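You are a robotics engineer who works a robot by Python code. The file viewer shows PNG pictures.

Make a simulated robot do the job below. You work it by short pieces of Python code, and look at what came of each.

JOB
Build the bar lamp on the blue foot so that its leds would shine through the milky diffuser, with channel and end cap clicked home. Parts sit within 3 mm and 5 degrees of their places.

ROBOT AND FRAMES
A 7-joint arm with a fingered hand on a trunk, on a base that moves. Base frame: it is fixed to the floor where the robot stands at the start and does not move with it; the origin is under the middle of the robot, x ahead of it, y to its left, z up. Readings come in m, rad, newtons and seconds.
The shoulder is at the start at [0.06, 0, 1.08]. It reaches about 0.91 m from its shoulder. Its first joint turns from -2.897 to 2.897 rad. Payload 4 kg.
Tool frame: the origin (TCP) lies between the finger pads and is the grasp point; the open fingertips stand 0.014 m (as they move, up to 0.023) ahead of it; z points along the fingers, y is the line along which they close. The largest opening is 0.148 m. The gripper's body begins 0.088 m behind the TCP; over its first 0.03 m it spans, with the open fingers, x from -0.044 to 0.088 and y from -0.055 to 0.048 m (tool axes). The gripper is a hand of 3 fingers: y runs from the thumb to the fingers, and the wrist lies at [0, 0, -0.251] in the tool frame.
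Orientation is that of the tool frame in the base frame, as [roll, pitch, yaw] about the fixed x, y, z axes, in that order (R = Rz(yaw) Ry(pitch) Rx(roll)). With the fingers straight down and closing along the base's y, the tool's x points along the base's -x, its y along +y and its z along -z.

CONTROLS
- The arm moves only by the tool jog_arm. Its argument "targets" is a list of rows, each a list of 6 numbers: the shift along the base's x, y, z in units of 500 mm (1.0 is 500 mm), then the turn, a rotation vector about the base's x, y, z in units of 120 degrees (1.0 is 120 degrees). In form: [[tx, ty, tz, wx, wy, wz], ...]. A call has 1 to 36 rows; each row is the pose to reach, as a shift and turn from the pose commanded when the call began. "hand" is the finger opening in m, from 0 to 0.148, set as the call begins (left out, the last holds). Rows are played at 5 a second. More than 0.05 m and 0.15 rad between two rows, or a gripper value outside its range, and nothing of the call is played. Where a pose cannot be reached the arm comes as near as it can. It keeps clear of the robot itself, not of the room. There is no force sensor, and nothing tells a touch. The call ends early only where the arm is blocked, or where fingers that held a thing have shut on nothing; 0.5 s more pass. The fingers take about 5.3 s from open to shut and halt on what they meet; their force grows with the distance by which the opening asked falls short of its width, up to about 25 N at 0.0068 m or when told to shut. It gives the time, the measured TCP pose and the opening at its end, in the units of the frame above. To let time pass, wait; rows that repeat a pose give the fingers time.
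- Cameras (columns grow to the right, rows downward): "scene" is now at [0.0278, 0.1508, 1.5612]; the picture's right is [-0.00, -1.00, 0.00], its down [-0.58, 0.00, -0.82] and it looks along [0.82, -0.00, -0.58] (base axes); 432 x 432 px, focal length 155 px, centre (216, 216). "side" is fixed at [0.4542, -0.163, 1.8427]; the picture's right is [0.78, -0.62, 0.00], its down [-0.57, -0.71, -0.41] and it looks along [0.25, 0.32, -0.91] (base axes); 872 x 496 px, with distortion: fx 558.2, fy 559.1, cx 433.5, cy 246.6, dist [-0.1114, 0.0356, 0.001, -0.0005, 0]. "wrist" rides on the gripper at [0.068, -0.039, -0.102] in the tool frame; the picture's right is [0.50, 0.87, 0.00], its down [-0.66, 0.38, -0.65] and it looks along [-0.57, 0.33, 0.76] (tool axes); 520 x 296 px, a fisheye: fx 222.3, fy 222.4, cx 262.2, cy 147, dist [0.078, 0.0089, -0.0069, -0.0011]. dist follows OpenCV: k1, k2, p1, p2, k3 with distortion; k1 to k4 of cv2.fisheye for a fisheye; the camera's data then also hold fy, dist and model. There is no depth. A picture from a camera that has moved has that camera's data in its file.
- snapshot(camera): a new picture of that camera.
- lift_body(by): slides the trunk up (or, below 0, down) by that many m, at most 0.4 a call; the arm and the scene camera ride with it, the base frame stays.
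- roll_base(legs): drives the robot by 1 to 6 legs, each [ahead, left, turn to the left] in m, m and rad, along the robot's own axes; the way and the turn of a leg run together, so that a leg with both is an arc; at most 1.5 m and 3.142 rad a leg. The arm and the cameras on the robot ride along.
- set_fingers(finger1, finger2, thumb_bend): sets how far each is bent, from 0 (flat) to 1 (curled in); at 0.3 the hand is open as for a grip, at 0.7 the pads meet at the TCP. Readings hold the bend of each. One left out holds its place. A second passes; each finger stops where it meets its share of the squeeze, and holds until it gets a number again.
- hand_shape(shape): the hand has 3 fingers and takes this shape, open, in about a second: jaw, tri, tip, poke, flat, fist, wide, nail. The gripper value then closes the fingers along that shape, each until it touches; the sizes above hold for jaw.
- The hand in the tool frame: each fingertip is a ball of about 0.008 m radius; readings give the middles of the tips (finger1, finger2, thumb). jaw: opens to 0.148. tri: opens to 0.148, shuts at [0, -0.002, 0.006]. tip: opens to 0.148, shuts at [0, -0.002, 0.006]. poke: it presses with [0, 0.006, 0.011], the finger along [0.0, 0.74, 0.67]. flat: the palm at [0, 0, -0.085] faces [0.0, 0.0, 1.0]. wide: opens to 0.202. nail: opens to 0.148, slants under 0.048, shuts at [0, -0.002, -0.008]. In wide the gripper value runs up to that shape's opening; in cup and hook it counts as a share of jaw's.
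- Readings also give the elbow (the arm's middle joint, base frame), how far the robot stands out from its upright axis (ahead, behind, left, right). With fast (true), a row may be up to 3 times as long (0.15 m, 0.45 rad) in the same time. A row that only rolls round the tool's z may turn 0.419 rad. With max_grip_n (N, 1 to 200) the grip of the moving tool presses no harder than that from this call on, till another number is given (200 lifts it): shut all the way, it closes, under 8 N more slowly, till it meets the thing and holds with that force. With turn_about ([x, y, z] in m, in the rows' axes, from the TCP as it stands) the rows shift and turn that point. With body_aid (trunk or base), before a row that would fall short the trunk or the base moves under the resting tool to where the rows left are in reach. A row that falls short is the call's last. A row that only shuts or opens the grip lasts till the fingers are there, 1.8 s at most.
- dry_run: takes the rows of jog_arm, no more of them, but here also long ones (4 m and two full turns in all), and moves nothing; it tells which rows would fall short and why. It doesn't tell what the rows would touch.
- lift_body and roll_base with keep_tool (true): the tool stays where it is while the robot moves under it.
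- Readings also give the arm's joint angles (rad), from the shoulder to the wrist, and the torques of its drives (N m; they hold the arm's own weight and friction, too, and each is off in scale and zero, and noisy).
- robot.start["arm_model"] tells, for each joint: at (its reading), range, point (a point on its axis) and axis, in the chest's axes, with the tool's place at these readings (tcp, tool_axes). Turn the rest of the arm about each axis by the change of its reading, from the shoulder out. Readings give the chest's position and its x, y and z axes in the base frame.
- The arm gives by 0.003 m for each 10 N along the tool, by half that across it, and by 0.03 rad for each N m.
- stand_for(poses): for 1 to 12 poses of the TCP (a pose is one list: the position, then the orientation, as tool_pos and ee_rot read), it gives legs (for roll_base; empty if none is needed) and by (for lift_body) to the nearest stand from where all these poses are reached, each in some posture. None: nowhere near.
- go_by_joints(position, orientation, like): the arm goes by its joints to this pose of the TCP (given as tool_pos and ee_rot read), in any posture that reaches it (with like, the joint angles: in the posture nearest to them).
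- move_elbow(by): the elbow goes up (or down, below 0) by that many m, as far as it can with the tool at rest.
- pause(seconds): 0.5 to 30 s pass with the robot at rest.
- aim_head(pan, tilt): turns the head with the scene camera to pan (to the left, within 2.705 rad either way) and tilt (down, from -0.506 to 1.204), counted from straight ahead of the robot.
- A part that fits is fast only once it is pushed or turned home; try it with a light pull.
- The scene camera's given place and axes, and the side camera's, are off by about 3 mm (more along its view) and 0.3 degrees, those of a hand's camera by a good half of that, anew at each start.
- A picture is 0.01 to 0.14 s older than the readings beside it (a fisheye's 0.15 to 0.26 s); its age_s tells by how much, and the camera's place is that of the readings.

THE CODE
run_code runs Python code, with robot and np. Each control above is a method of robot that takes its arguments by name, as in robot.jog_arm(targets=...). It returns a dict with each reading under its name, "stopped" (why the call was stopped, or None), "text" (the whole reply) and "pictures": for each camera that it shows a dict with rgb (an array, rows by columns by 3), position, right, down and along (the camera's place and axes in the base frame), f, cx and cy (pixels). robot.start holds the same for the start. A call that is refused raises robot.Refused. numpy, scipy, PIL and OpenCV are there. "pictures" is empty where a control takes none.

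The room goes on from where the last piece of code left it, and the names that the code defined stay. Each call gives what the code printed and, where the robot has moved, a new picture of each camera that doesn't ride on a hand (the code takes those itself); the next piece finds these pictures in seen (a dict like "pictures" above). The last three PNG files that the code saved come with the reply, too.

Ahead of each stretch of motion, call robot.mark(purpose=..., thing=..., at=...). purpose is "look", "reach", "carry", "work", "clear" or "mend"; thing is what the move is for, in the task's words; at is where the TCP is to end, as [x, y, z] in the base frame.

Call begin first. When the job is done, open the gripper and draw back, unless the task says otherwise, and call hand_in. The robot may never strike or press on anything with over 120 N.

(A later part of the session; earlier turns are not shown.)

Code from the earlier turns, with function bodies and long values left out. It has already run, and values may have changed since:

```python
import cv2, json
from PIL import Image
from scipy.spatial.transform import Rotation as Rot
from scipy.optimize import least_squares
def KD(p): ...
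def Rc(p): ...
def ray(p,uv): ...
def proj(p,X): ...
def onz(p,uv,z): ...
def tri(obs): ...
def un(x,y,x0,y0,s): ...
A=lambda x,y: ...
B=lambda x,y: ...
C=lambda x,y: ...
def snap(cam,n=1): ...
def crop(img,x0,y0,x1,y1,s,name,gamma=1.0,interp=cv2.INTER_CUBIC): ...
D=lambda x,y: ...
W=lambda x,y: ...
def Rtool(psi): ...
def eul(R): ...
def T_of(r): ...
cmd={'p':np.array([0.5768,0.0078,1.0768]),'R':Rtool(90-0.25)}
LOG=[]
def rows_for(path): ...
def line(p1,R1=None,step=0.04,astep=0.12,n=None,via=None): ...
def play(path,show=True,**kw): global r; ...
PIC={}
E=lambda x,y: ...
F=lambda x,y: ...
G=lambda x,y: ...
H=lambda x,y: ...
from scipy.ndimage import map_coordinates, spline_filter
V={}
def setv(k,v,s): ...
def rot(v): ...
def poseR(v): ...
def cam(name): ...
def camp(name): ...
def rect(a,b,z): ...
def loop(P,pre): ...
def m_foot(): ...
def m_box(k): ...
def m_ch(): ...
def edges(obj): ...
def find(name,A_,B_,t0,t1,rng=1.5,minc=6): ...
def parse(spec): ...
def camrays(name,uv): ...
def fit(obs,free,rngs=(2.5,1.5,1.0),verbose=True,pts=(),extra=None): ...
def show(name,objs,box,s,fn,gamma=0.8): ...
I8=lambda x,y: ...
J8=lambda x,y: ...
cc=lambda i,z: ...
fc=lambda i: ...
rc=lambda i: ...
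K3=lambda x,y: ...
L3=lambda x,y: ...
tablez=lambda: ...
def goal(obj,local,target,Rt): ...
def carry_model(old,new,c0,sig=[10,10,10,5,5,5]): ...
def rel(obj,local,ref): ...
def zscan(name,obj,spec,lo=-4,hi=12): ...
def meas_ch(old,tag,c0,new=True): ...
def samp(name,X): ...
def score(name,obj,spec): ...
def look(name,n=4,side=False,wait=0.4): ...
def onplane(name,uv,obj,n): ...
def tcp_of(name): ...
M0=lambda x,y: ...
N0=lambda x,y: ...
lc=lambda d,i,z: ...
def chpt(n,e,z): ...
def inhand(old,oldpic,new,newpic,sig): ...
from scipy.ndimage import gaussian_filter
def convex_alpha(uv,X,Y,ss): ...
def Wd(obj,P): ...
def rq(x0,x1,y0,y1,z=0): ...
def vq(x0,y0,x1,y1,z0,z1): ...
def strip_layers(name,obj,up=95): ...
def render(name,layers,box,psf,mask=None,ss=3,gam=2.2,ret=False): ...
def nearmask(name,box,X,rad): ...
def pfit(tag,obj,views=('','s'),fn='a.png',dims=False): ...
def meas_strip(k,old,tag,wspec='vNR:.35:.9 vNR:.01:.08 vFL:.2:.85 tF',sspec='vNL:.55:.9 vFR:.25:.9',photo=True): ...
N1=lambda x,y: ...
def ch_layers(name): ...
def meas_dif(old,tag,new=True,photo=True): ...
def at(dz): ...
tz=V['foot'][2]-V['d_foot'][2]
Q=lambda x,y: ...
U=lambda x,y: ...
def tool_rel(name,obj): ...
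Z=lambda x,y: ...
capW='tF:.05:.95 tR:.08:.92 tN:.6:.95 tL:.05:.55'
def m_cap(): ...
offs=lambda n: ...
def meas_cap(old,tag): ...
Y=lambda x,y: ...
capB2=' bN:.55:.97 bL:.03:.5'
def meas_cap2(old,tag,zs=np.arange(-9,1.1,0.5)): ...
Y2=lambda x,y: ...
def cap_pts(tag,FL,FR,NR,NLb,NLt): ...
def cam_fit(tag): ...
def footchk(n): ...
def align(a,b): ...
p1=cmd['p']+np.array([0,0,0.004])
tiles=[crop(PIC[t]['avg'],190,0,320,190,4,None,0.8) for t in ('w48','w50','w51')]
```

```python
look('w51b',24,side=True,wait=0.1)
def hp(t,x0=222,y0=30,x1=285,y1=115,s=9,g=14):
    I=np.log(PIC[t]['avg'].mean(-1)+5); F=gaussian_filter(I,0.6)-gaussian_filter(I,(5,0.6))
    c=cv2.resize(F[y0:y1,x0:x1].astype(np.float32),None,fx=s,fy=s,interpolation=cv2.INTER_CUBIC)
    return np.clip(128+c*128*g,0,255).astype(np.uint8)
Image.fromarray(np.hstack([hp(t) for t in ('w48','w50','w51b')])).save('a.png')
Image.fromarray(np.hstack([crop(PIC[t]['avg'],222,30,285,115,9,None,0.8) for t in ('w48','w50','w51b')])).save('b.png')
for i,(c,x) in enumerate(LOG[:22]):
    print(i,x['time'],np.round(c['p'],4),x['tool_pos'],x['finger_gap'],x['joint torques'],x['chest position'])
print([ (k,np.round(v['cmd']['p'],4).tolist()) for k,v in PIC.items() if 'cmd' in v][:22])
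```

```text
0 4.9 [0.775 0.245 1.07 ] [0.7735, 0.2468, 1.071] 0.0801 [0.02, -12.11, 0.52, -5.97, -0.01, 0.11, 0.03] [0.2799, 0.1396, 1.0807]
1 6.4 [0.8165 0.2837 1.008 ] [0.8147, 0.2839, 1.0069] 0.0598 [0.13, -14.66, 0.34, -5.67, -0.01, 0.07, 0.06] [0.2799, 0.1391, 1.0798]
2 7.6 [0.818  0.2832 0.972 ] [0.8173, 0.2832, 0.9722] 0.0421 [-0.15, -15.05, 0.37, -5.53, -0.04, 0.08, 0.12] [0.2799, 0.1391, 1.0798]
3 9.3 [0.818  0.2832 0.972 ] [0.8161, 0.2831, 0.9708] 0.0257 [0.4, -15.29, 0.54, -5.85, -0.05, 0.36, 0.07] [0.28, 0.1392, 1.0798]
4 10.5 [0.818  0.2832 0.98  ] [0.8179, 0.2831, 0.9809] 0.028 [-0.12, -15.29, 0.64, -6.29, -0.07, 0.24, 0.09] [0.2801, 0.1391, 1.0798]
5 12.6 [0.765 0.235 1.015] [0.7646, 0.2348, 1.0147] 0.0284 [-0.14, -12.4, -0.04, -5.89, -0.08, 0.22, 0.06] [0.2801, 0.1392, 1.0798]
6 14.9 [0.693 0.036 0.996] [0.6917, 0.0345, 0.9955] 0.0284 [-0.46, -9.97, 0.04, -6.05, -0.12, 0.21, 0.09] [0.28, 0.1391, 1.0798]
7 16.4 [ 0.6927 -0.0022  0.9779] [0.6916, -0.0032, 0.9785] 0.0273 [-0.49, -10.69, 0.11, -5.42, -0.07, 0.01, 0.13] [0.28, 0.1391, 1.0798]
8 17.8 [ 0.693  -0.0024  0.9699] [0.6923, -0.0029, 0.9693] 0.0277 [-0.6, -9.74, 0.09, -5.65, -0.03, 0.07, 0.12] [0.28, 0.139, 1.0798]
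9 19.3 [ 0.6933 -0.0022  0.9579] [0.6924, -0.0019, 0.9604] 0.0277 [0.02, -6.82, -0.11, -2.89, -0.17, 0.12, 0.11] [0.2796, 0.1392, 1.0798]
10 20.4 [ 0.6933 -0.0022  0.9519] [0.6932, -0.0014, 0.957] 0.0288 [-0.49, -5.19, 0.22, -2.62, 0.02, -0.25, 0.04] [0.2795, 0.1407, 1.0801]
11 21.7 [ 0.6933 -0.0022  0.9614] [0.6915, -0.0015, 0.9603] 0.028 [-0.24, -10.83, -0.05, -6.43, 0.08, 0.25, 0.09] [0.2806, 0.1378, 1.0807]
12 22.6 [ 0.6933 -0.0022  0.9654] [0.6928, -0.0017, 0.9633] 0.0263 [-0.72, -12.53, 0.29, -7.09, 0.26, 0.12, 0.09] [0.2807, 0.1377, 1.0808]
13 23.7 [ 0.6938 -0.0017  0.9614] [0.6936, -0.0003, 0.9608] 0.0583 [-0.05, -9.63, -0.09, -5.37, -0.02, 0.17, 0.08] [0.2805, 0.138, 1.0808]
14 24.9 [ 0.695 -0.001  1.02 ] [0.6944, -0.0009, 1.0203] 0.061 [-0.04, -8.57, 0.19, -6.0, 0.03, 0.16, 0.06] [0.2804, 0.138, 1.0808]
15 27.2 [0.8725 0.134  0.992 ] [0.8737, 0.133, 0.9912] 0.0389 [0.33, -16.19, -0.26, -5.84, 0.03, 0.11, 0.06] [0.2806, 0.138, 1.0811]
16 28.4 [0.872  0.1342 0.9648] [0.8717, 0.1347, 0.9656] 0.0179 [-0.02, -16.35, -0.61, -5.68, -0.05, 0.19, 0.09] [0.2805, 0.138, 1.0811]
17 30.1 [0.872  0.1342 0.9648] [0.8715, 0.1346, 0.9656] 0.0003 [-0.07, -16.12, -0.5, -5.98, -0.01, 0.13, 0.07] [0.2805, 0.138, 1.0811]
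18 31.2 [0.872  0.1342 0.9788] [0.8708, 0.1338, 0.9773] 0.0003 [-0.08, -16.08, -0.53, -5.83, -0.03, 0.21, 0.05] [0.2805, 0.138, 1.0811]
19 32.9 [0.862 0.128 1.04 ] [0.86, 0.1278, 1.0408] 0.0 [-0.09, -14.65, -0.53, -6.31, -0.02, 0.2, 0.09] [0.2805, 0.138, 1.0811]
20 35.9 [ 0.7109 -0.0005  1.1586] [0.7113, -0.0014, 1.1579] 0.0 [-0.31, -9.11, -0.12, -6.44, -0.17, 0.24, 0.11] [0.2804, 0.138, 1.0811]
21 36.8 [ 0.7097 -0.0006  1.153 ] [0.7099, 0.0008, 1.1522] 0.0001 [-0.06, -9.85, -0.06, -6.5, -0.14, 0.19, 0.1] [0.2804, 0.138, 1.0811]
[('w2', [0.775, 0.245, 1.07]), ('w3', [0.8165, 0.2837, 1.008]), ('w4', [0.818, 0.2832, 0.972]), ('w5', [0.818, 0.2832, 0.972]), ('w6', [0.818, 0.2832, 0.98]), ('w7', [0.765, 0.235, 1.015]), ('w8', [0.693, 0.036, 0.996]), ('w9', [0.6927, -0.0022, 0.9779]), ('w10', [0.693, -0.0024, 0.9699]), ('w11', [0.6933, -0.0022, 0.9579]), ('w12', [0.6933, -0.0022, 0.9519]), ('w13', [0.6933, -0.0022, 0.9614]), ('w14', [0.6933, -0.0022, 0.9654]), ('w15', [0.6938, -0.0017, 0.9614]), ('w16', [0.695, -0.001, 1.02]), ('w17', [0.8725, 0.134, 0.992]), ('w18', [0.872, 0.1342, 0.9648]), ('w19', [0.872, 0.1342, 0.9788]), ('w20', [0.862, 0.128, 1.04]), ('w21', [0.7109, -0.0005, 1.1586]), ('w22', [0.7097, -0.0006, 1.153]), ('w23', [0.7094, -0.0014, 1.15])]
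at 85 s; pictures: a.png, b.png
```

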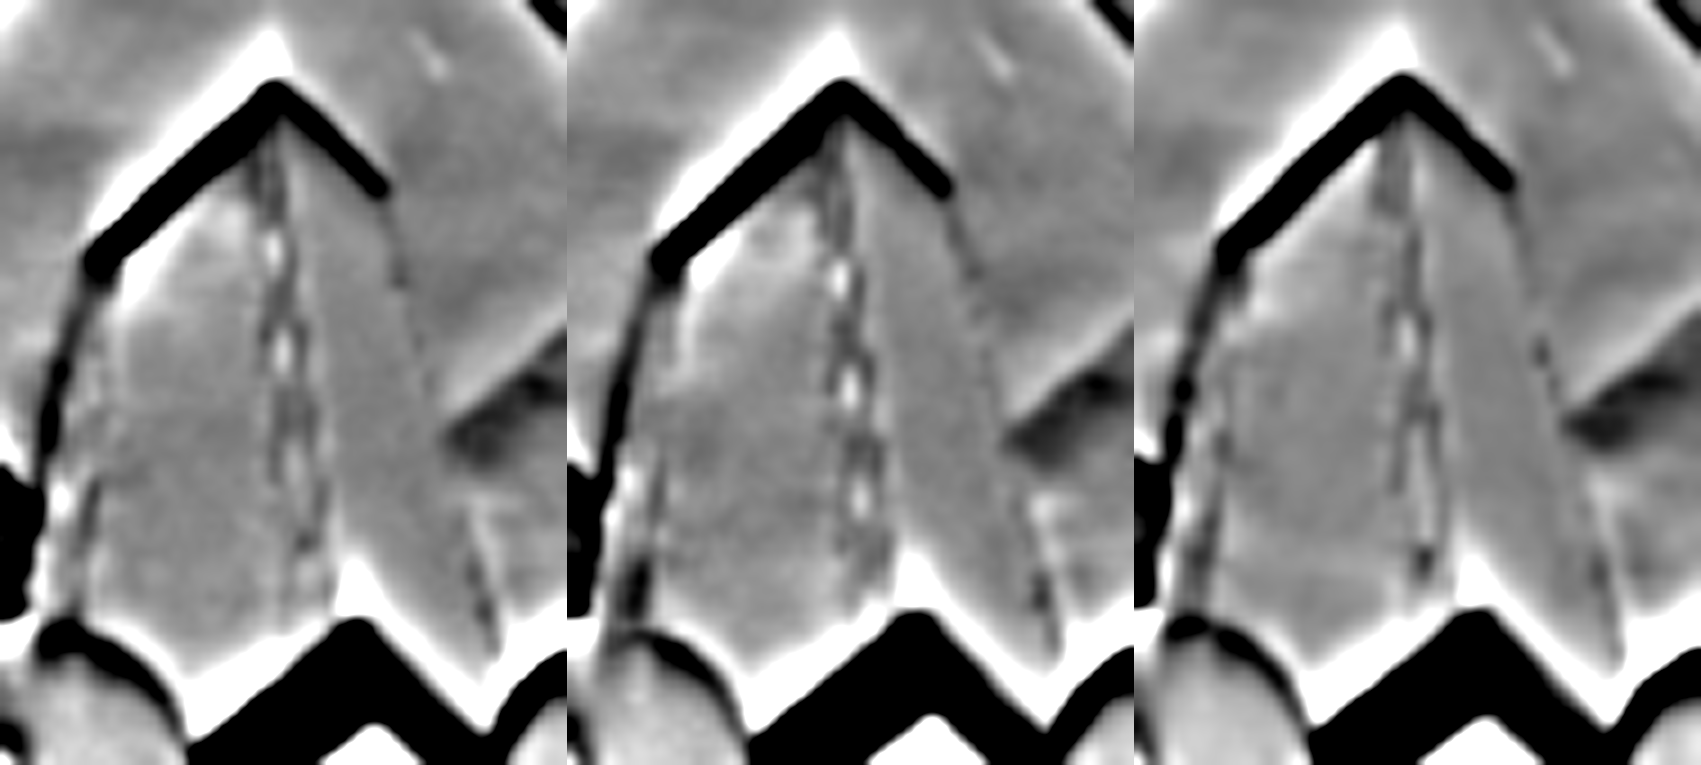

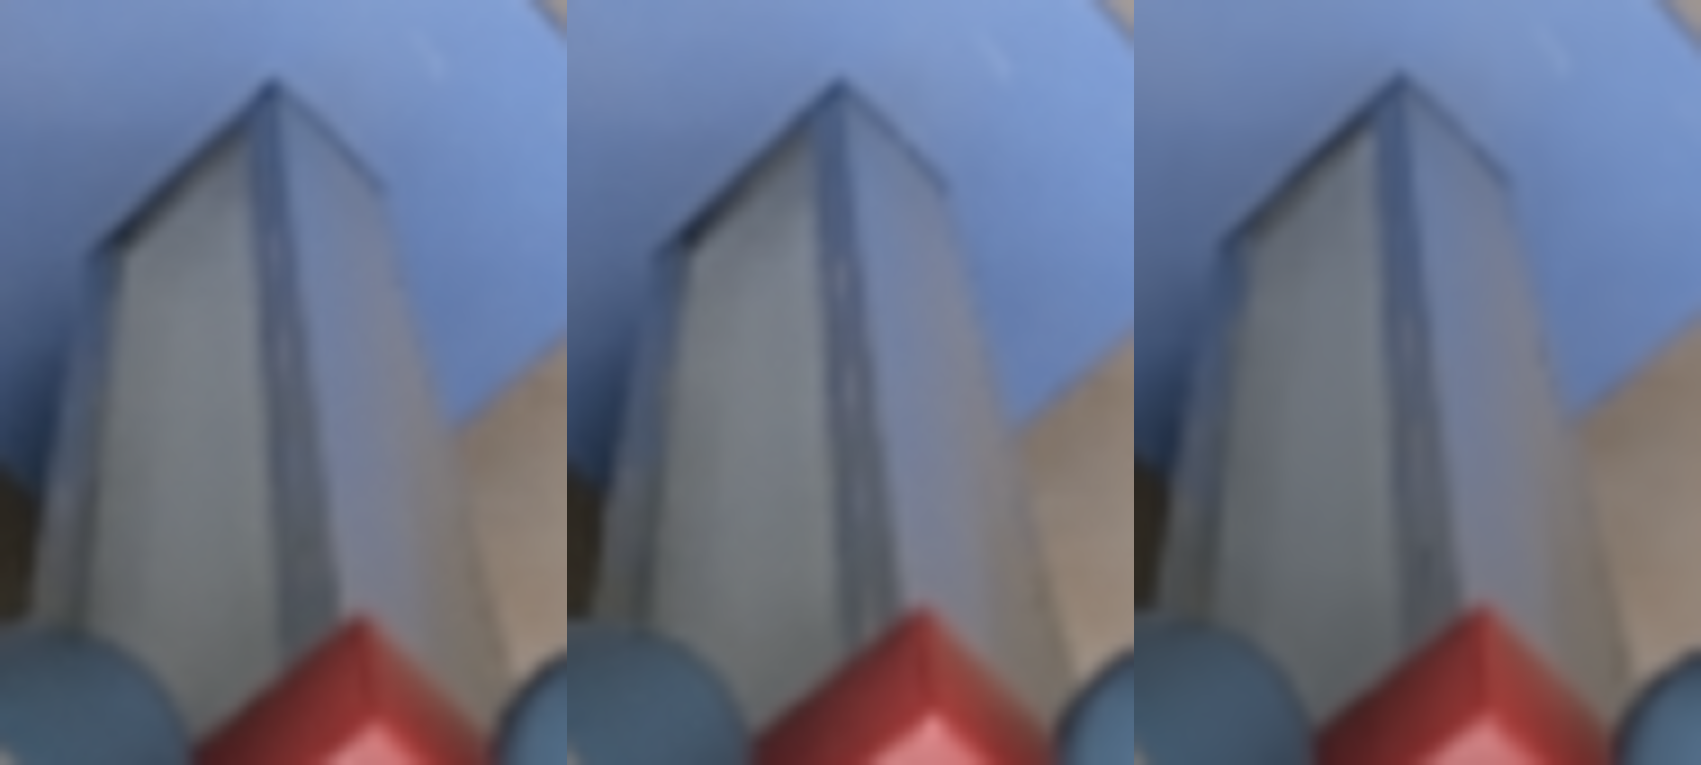

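```python
for a,b in (('w10','w11'),('w11','w12'),('w12','w13'),('w13','w14'),('w14','w15')):
    x=align(a,b); print(a,b,np.round(x[0],2),x[1],round(x[2],4))
for k,v in V.items(): print(k,np.round(v,2))
Image.fromarray(np.hstack([crop(PIC[t]['avg'],190,0,330,296,3,None,0.8) for t in ('w12','w13','w14','w15')])).save('a.png')
```

```text
w10 w11 [ 0.92  0.77 -8.68 -0.04 -0.04  0.03] 27858 0.0057
w11 w12 [ 0.49  0.11 -3.43 -0.02 -0.03 -0.09] 28333 0.0039
w12 w13 [ 0.09 -0.55  3.28  0.11  0.34  0.12] 28608 0.0033
w13 w14 [ 0.06 -0.39  2.84  0.01 -0.   -0.04] 28558 0.0033
w14 w15 [ 0.9   0.68 -1.84 -0.04 -0.03  0.05] 28308 0.0213
he [ 0.2  -1.42 -1.02  0.02  0.22  0.25]
sidecam [ 0.95 -3.89 -2.21 -0.15 -0.06 -0.03]
d_foot [44.85 49.78 24.42 -8.77  8.15  7.61 13.5  14.25]
foot [700.15   0.17 822.29  -0.    -0.     0.14]
d_rack [ 25.08 120.33  32.42]
rack [847.32 210.61 830.25   0.    -0.    18.12]
d_ch [ 10.89  17.95 169.87   5.99  14.96  12.06  -8.77  -4.8    5.5    7.98]
ch_0 [ 822.19  286.53 1001.84    0.01    0.01   18.12]
ch_8 [ 701.79   39.01 1027.32   -1.44    2.45    1.18]
c_w0 [ 0.03  0.4   0.02 -0.1  -0.01 -0.1 ]
c_w1 [ 0.39 -0.92 -0.12  0.03 -0.11 -0.11]
c_w2 [-1.06  0.1  -0.79  0.11 -0.01  0.17]
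c_w3 [ 0.46 -0.47  0.35 -0.02  0.06  0.2 ]
c_w8 [ 0.7   0.6   0.69 -0.03  0.08  0.05]
d_led [  0.85  13.98 161.46]
d_dif [  1.49  14.06 164.7 ]
d_cap [14.52 21.67 12.    0.46]
led_0 [869.17 133.08 967.47   0.48  -1.19  18.11]
dif_0 [842.68 209.06 969.69   0.74  -1.44  17.78]
cap_0 [862.77 386.42 808.41  -0.    -0.   112.14]
ch_9 [ 699.81   -0.27 1008.97    0.19   -0.06    0.02]
c_w9 [ 0.   -0.78  0.98  0.09  0.01 -0.02]
ch_10 [ 699.9    -0.52 1000.32    0.11    0.08    0.03]
c_w10 [-0.62  0.39  0.31 -0.03 -0.01 -0.12]
ch_11 [700.32   0.57 994.14  -0.16   0.08   0.24]
c_w11 [-0.14  0.24 -1.19  0.    0.01 -0.12]
ch_12 [700.32   0.57 994.05  -0.19   0.06   0.21]
c_w12 [-0.2  -0.1  -1.03  0.01 -0.02 -0.03]
ch_13 [700.75   0.38 994.28  -0.11   0.23   0.  ]
c_w13 [-0.43 -0.77  0.37  0.1  -0.02 -0.08]
foot_13 [700.73  -0.27 822.67  -0.    -0.    -0.27]
foot_9 [700.6   -0.06 822.67   0.    -0.     0.01]
ch_14 [700.49   0.45 994.18  -0.09   0.17   0.38]
c_w14 [ 0.72 -0.85  0.41  0.1   0.08  0.08]
ch_F [700.46   0.42 993.72  -0.12   0.2    0.54]
c_w17 [ 0.15  0.4  -0.45 -0.13  0.21 -0.11]
c_w16 [-0.62 -0.47  0.04  0.14 -0.09  0.04]
led_20 [ 858.22  128.13 1043.48    1.66   -1.9    16.91]
c_w20 [ 1.13 -0.43  1.57  0.08  0.16 -0.07]
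led_21 [ 708.96    0.92 1163.65   -0.09   -0.41    0.13]
c_w21 [ 1.4   1.44 -1.04  0.16 -0.01 -0.11]
c_w22 [ 0.54  1.24 -1.52 -0.12  0.18  0.03]
led_22 [ 707.56    0.91 1159.22    0.3    -0.06    0.28]
d_lamp [3.  3.  1.2]
c_w23 [ 1.    1.24 -1.4   0.06  0.01 -0.08]
led_23 [ 706.9     0.34 1157.13   -0.24   -0.01    0.05]
c_w24 [ 1.68  0.62 -1.4   0.04  0.04 -0.07]
led_24 [ 706.87    0.62 1152.34   -0.35   -0.01    0.34]
c_w25 [ 0.25  0.9  -2.85  0.17  0.02 -0.1 ]
led_25 [ 707.13    1.1  1144.99   -0.3    -0.02    0.65]
c_w26 [ 0.95  0.67 -0.22 -0.04 -0.19 -0.  ]
c_w28 [0.22 0.25 0.42 0.16 0.11 0.05]
dif_30 [ 829.11  195.38 1051.46    0.86   -2.46   16.41]
c_w30 [ 1.26 -0.02  1.54  0.07  0.32 -0.06]
led_F [707.19   0.48 992.2   -0.12   0.2    0.54]
c_w31 [ 0.12  1.96 -2.01  0.03  0.   -0.03]
dif_31 [ 690.72   -0.34 1166.57    0.3    -0.03    0.26]
c_w32 [-0.2   1.96 -2.24 -0.03 -0.09 -0.11]
dif_32 [ 693.59   -0.4  1161.32    0.37    0.03   -0.14]
c_w33 [ 0.31  1.03 -2.12  0.04 -0.1  -0.08]
dif_33 [ 694.61   -1.07 1154.62    0.37    0.23   -0.27]
c_w36 [ 0.41 -0.01  1.01  0.24  0.21 -0.07]
c_w5 [ 0.97 -0.54  0.67  0.12 -0.01  0.04]
c_w37 [ 1.88  0.26  1.23 -0.25  0.13  0.1 ]
cap_39 [866.63 389.09 852.32  -0.45   0.35  93.14]
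c_w39 [0. 0. 0. 0. 0. 0.]
cap_40 [ 701.39    1.53 1026.79   -2.95    1.5     2.6 ]
c_w40 [ 2.54  2.5  -0.83  0.26  0.35 -0.18]
c_w41 [-0.16  0.23  0.11  0.09 -0.13 -0.11]
cap_41 [ 699.09    0.01 1011.46   -4.05    4.1     0.52]
c_w42 [ 1.27 -0.11  0.01  0.11 -0.15 -0.06]
cap_42 [ 701.88    1.43 1008.04   -3.42    1.5    -0.02]
c_w43 [-0.38  1.37 -1.18  0.16  0.03 -0.09]
cap_43 [ 701.52    1.19 1007.86    0.05    0.42    0.33]
c_w44 [ 1.    2.78 -1.18  0.3   0.08 -0.17]
cap_44 [ 701.22    0.57 1003.49   -6.49    1.76    0.46]
c_w45 [-0.23 -0.29  0.3   0.12  0.   -0.15]
cap_45 [700.62   0.1  999.6    0.19   1.33   0.18]
c_w47 [ 0.83 -0.1   2.17 -0.1   0.   -0.11]
foot_x [700.36  -0.06 822.29  -0.    -0.     0.19]
c_w48 [ 0.3   0.28 -0.41 -0.    0.07 -0.02]
c_w49 [-0.38 -1.39  0.7   0.14 -0.   -0.04]
c_w50 [0. 0. 0. 0. 0. 0.]
at 85 s; pictures: a.png
```

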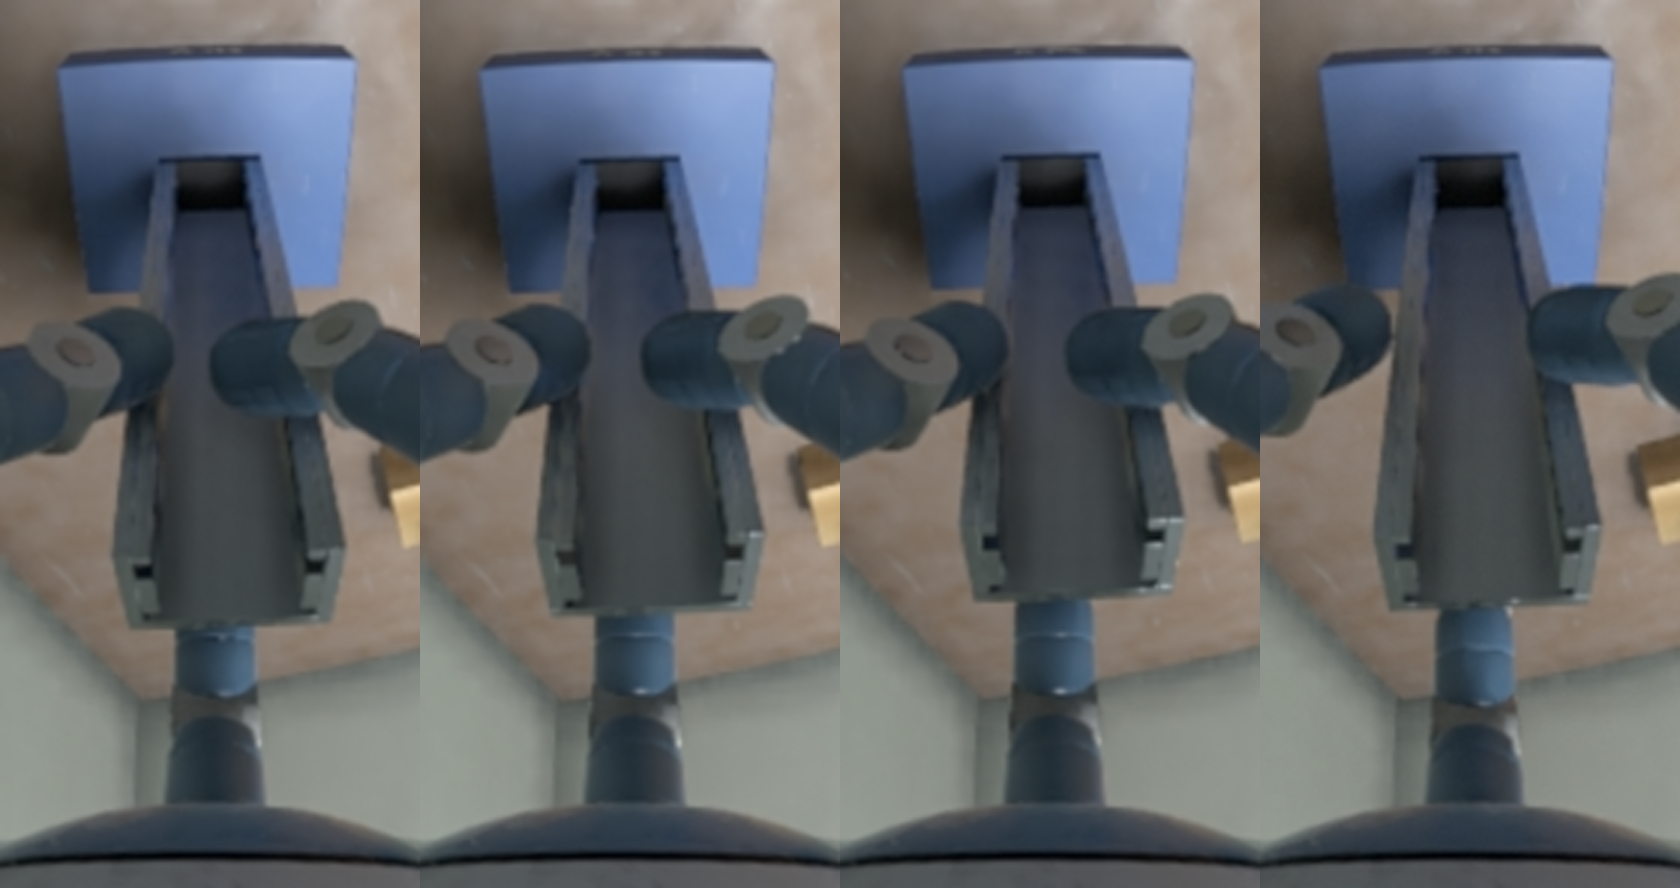

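```python
print(capW,'|',capB2)
o45,R45=cam('w45')
AL={}
def setcam(t,ref='w45'):
    x=align(ref,t)[0]; AL[t]=x
    o0,R0=cam(ref); on=o0+x[:3]; Rn=rot(x[3:])@R0
    cam(t); p=PIC[t]; R=p['_R']; o=np.array(p['position'])*1e3
    d=np.r_[R.T@(on-o),np.degrees(Rot.from_matrix(R.T@Rn).as_rotvec())]
    V['c_'+t]=d-V['he']; return x
for t in ('w43','w44','w45','w46','w47','w48','w50','w51b'):
    x=setcam(t) if t!='w45' else np.zeros(6)
    o='cap_t'+t; setv(o,V['cap_45']+np.array([0,0,{'w43':8,'w44':4,'w45':0,'w51b':3}.get(t,-2),0,0,0]),[5,5,8,4,4,3])
    fit([(t,o,'tF:.05:.95 tR:.08:.92'+capB2)],[o],rngs=(3,1.5,1.2),verbose=0); a=V[o].copy()
    fit([(t,o,capW+capB2)],[o],rngs=(1.5,1.2),verbose=0)
    print(t,'cam',np.round(x[:3],2),'c',np.round(V['c_'+t][:3],1),'sil',np.round(a,1),'all',np.round(V[o],1))
ims=[]
for t in ('w45','w48','w51b'):
    show(t,[('cap_t'+t,'')],(200,85,305,185),6,'a.png',0.6); ims.append(np.array(Image.open('a.png')))
Image.fromarray(np.hstack(ims)).save('a.png')
```

```text
tF:.05:.95 tR:.08:.92 tN:.6:.95 tL:.05:.55 |  bN:.55:.97 bL:.03:.5
w43 cam [2.55 0.8  7.81] c [-0.7  1.5 -0.3] sil [ 701.5    0.7 1007.3    1.2   -0.6    0.5] all [ 701.8    1.  1007.6    0.4    2.4    0.2]
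w44 cam [-0.46 -0.19  4.26] c [ 0.6  1.5 -0.2] sil [ 700.2    0.3 1002.5   -3.6   -1.8    1.7] all [ 701.     0.5 1002.1   -6.4    1.6    0.5]
w45 cam [0. 0. 0.] c [-0.2 -0.3  0.3] sil [700.3  -0.2 999.3   1.2  -1.9   0.6] all [700.6   0.1 999.6   0.2   1.3   0.2]
w46 cam [-0.    0.4  -2.74] c [0.6 0.3 1. ] sil [700.4  -0.5 999.    1.6  -2.5   0.2] all [700.8  -0.2 999.3   0.9   0.6  -0. ]
w47 cam [ 0.02  0.54 -3.68] c [0.7 1.7 1.2] sil [700.7  -0.6 998.7   1.4  -2.    0.1] all [701.   -0.2 999.    0.3   1.2  -0.1]
w48 cam [-0.27  1.19 -5.43] c [0.5 0.5 0.8] sil [700.7  -0.2 997.7   1.3  -1.9   0.4] all [701.1   0.1 997.8   0.2   0.9  -0. ]
w50 cam [ 0.49  0.87 -3.13] c [-0.2 -1.4  2.2] sil [700.6  -0.5 998.6   1.8  -1.8  -0.2] all [700.9  -0.2 998.8   0.8   1.   -0.5]
w51b cam [0.39 0.77 1.1 ] c [-0.9  0.1  1.1] sil [ 700.2   -0.9 1002.1    3.7   -2.    -0.3] all [ 700.5   -0.6 1002.3    3.2    0.4   -0.5]
at 85 s; pictures: a.png
```

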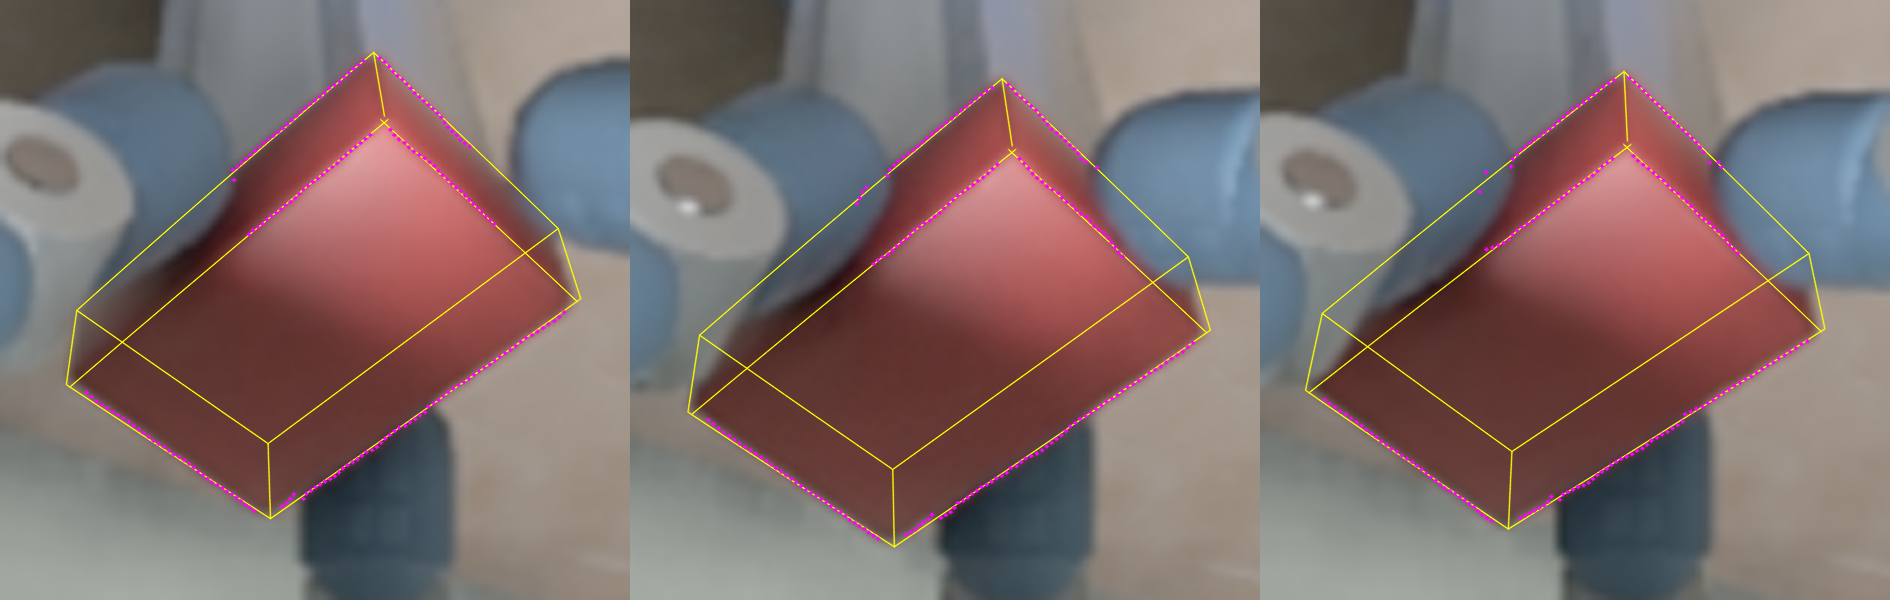

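```python
p1=np.array([0.7014,0.0062,1.019])
robot.mark(purpose='mend',thing='end cap',at=p1.tolist())
play(line(p1,n=4),max_grip_n=9)
look('w52',6,side=True,wait=0.4)
def capm(t,z0,ref='w45',draw=True,init=None):
    x=setcam(t,ref)
    o='cap_t'+t; v=(V['cap_45'] if init is None else V[init]).copy(); v[2]=z0; setv(o,v,[5,5,8,6,6,4])
    fit([(t,o,'tF:.05:.95 tR:.08:.92'+capB2)],[o],rngs=(4,2.5,1.5,1.2),verbose=0); a=V[o].copy()
    fit([(t,o,capW+capB2)],[o],rngs=(1.5,1.2),verbose=0)
    print(t,'cam',np.round(x,2),'c',np.round(V['c_'+t][:3],1),'\n sil',np.round(a,1),'all',np.round(V[o],1),'rim',rel(o,[0,0,-12],'ch_F'),'in hand',round(V[o][2]-999.6-(cam(t)[0][2]-o45[2]),2))
    if draw: show(t,[(o,''),('ch_F','tN tL vNR vNL vFL bN bL')],(200,55,305,185),7,'a.png',0.6)
Image.fromarray(np.hstack([crop(PIC[t]['avg'],190,0,320,190,4,None,0.8) for t in ('w45','w51','w52')])).save('b.png')
```

```text
t 86.2 stopped None cmd [0.7014 0.0062 1.019 ] err mm [-1.  -0.3  0.1] deg [0.13 0.06 0.14] gap 0.0329 
 q [0.176, 0.15, -0.23, 1.976, 0.113, 1.005, -0.777] tau [0.12, -9.22, -0.07, -6.02, 0.03, 0.19, 0.05] 
 tips [[0.0175, 0.0098, 0.0034], [-0.0224, 0.0109, 0.0066], [-0.0001, -0.0236, 0.0052]] bend [0.64, 0.61, 0.61] trunk [-0.515, 0.075]
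at 86 s; pictures: scene, side, b.png
```

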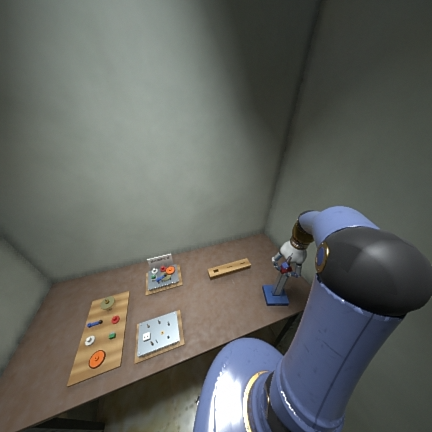

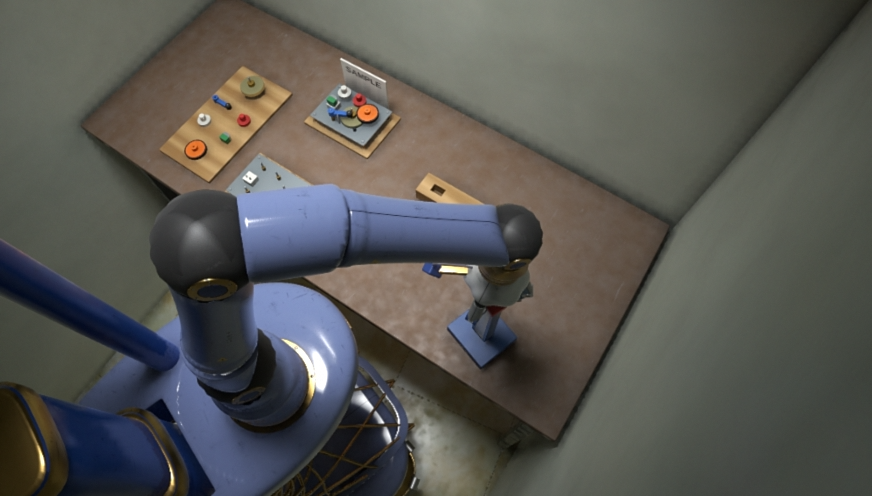

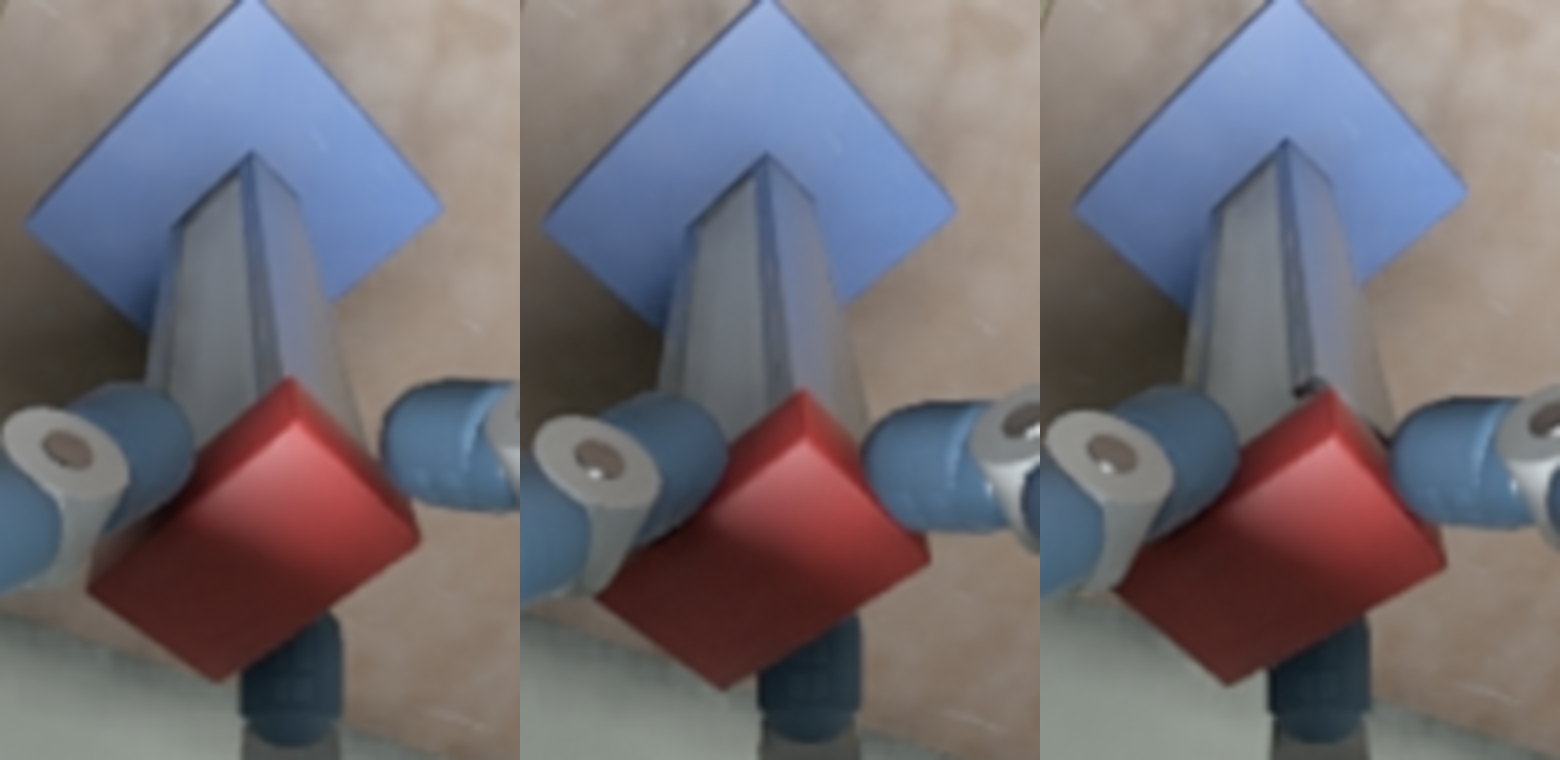

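```python
capm('w52',1017,ref='w51b',init='cap_tw51b')
print(tool_rel('w52','cap_tw52'))
crop(PIC['w52']['avg'],200,55,305,185,7,'b.png',0.6)
show('w52s',[('cap_tw52',''),('ch_F','tN tR vNR vFR')],(472,290,512,330),20,'c.png',0.5)
```

```text
w52 cam [36.92  4.69 30.68 -0.66  6.36 -0.94] c [29.3 25.6  7.9] 
 sil [ 701.6   -3.3 1014.2   10.2    8.7   -2.7] all [ 701.5   -3.1 1014.5   10.3    8.7   -2.6] rim (array([-0.8 , -1.39,  9.06]), array([10.32,  8.64, -3.06])) in hand -16.92
[[37.  37.7 14.8]
 [51.9  0.8 19.2]
 [12.4  9.2 11.7]]
at 86 s; pictures: a.png, b.png, c.png
```

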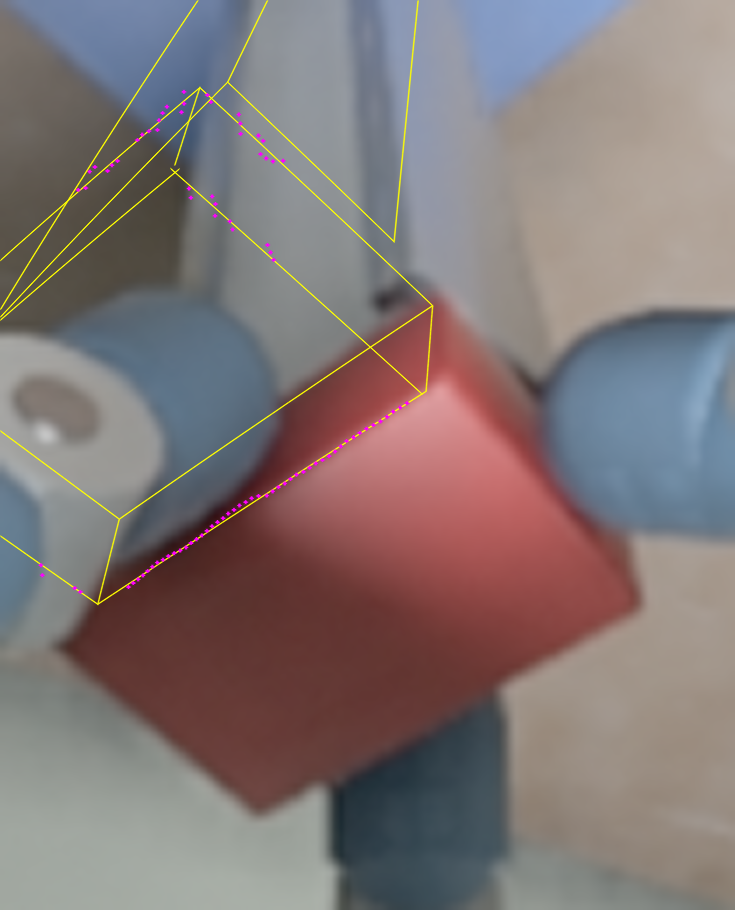

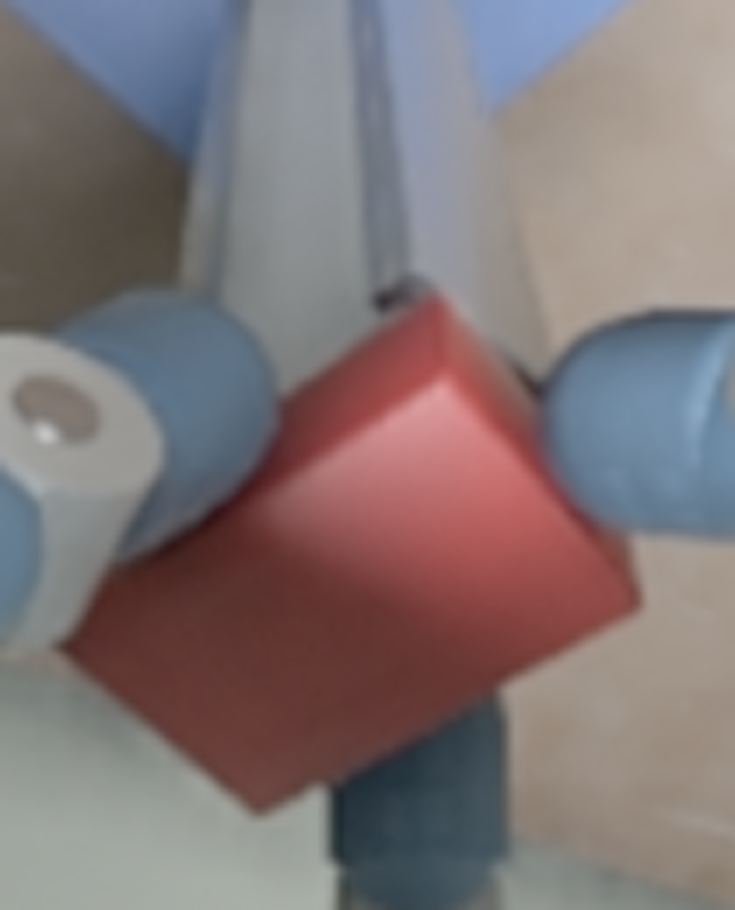

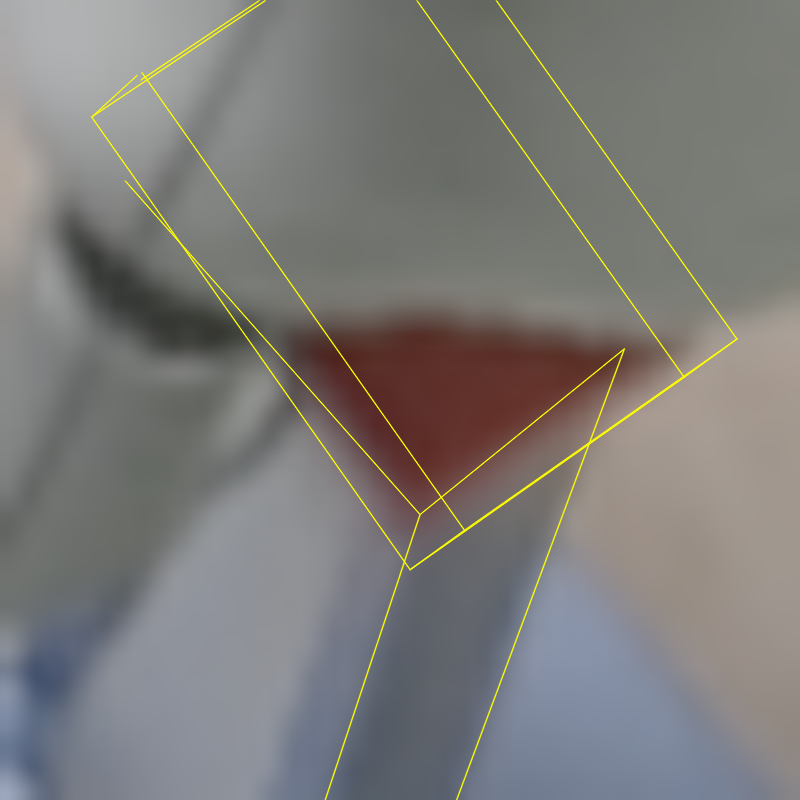

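```python
def align(a,b):
    pa=camp(a); Ia=PIC[a]['avg']; Ib=PIC[b]['avg']
    f=lambda I:(lambda g:gaussian_filter(g,0.9)-gaussian_filter(g,4))(np.log(I.mean(-1)+5)); Fa,Fb=f(Ia),spline_filter(f(Ib),3)
    yy,xx=np.mgrid[3:200,30:490]; uv=np.c_[xx.ravel(),yy.ravel()].astype(float)
    br=lambda I:cv2.erode(((I[...,0]>I[...,2]*1.12)&(I[...,0]<I[...,1]*1.3)&(I[...,0]>I[...,1]*1.05)).astype(np.uint8),np.ones((17,17),np.uint8))
    uv=uv[br(Ia)[yy,xx].ravel()>0]; X=onz(pa,uv,tz); v=Fa[uv[:,1].astype(int),uv[:,0].astype(int)]; o,R=cam(a)
    ca,cb=PIC[a]['cmd'],PIC[b]['cmd']; m=np.array([68,-39,-102.])
    x0=np.r_[cb['p']*1e3+cb['R']@m-ca['p']*1e3-ca['R']@m, np.degrees(Rot.from_matrix(cb['R']@ca['R'].T).as_rotvec())]
    def pr(x,X):
        p=dict(pa); Rn=rot(x[3:])@R; p.update(position=o+x[:3],right=Rn[:,0],down=Rn[:,1],along=Rn[:,2]); return proj(p,X)
    q=np.round(pr(x0,X)).astype(int); ok=(q[:,1]>3)&(q[:,1]<290)&(q[:,0]>25)&(q[:,0]<495); ok[ok]&=br(Ib)[q[ok,1],q[ok,0]]>0; X=X[ok]; v=v[ok]
    def res(x):
        q=pr(x,X); return map_coordinates(Fb,[q[:,1],q[:,0]],order=3,prefilter=False,mode='nearest')-v
    s=least_squares(lambda y:res(x0+y-1),np.ones(6),diff_step=1e-2,loss='soft_l1',f_scale=.006); return x0+s.x-1,len(v),s.fun.std(),v.std()
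print(align('w51b','w52'),align('w45','w52'))
x=setcam('w52','w45'); print(offs('w52'),offs('w45'),offs('w43'))
P7=lambda x,y:np.array([(x+.5)/7-.5+200,(y+.5)/7-.5+55])
o='cap_p52'; setv(o,V['cap_tw51b']+np.array([0,0,15,0,0,0]),[5,5,8,10,10,6]); n='w52'
fit([],[o],rngs=(1,),verbose=1,pts=[(n,o,lc('d_cap',0,0),P7(645,604)),(n,o,lc('d_cap',1,0),P7(258,818)),(n,o,lc('d_cap',2,0),P7(58,648)),(n,o,lc('d_cap',3,1),P7(440,290)),(n,o,lc('d_cap',3,0),P7(443,372))])
capm('w52',V[o][2],init=o)
print(tool_rel('w52','cap_tw52'))
show('w52s',[('cap_tw52',''),('ch_F','tN tR vNR vFR')],(472,290,512,330),20,'c.png',0.5)
```

```text
(array([-0.124 , -1.0535, 17.928 ,  0.1245, -0.1198, -0.4208]), 15796, np.float64(0.006044408759272362), np.float32(0.024652809)) (array([ 1.033 , -0.0217, 20.3303,  0.2041,  0.091 , -0.1588]), 15288, np.float64(0.006162999906529827), np.float32(0.024615442))
[ 0.6026 -1.2174  1.5426] [-0.4969 -0.942   2.3301] [ 0.7507 -0.843   1.7362]
cap_p52 [ 701.39   -3.1  1018.38    1.39   -0.22   -5.51] +- [0.36 0.31 0.63 0.73 0.8  0.38]
w52 cam [ 1.03 -0.02 20.33  0.2   0.09 -0.16] c [0.2 1.7 0.1] 
 sil [ 699.5   -2.1 1020.8    3.1   -3.2   -4.4] all [ 699.8   -1.8 1021.     2.7    0.    -5.2] rim (array([-0.75, -1.73, 15.28]), array([ 2.83, -0.05, -5.76])) in hand 1.07
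[[  4.   26.9  -4. ]
 [ 20.6  -9.4  -6.7]
 [-19.9  -2.3  -6.8]]
at 86 s; pictures: a.png, c.png
```

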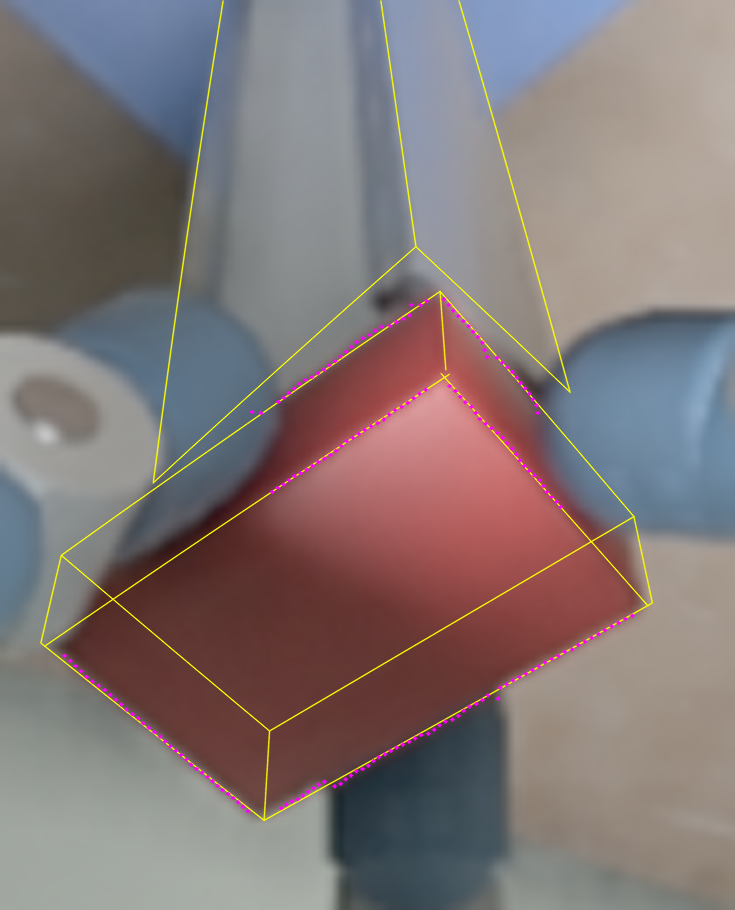

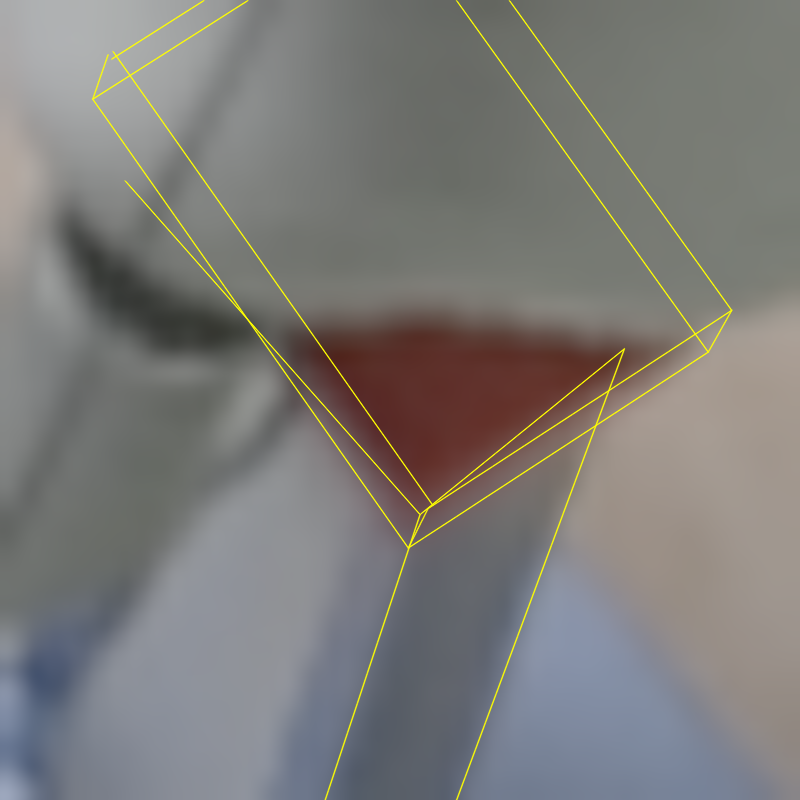

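```python
ims=[];raw=[]
for t in ('w40','w41','w52'):
    if t!='w52': print(t,setcam(t,'w45'),offs(t))
    show(t,[('ch_F','tN tL vNR vNL vFL bN bL')],(235,65,290,120),11,'a.png',0.7); ims.append(np.array(Image.open('a.png')))
    raw.append(crop(PIC[t]['avg'],235,65,290,120,11,None,0.7))
Image.fromarray(np.vstack([np.hstack(ims),np.hstack(raw)])).save('a.png')
footchk('w52s');footchk('w45s')
```

```text
w40 [ 3.1638  0.3101 31.9995 -2.191   1.4173  2.0661] [ 1.4741 -3.6155  4.3219]
w41 [-0.2752 -1.0608 17.0581  0.1806  0.0194 -0.6735] [-0.2417 -1.4386  2.7837]
foot_x [700.35  -0.07 822.29  -0.    -0.     0.1 ] +- [0.18 0.19 0.   0.   0.   0.33]
foot_x [700.38  -0.04 822.29  -0.    -0.     0.09] +- [0.18 0.2  0.   0.   0.   0.34]
at 86 s; pictures: a.png
```

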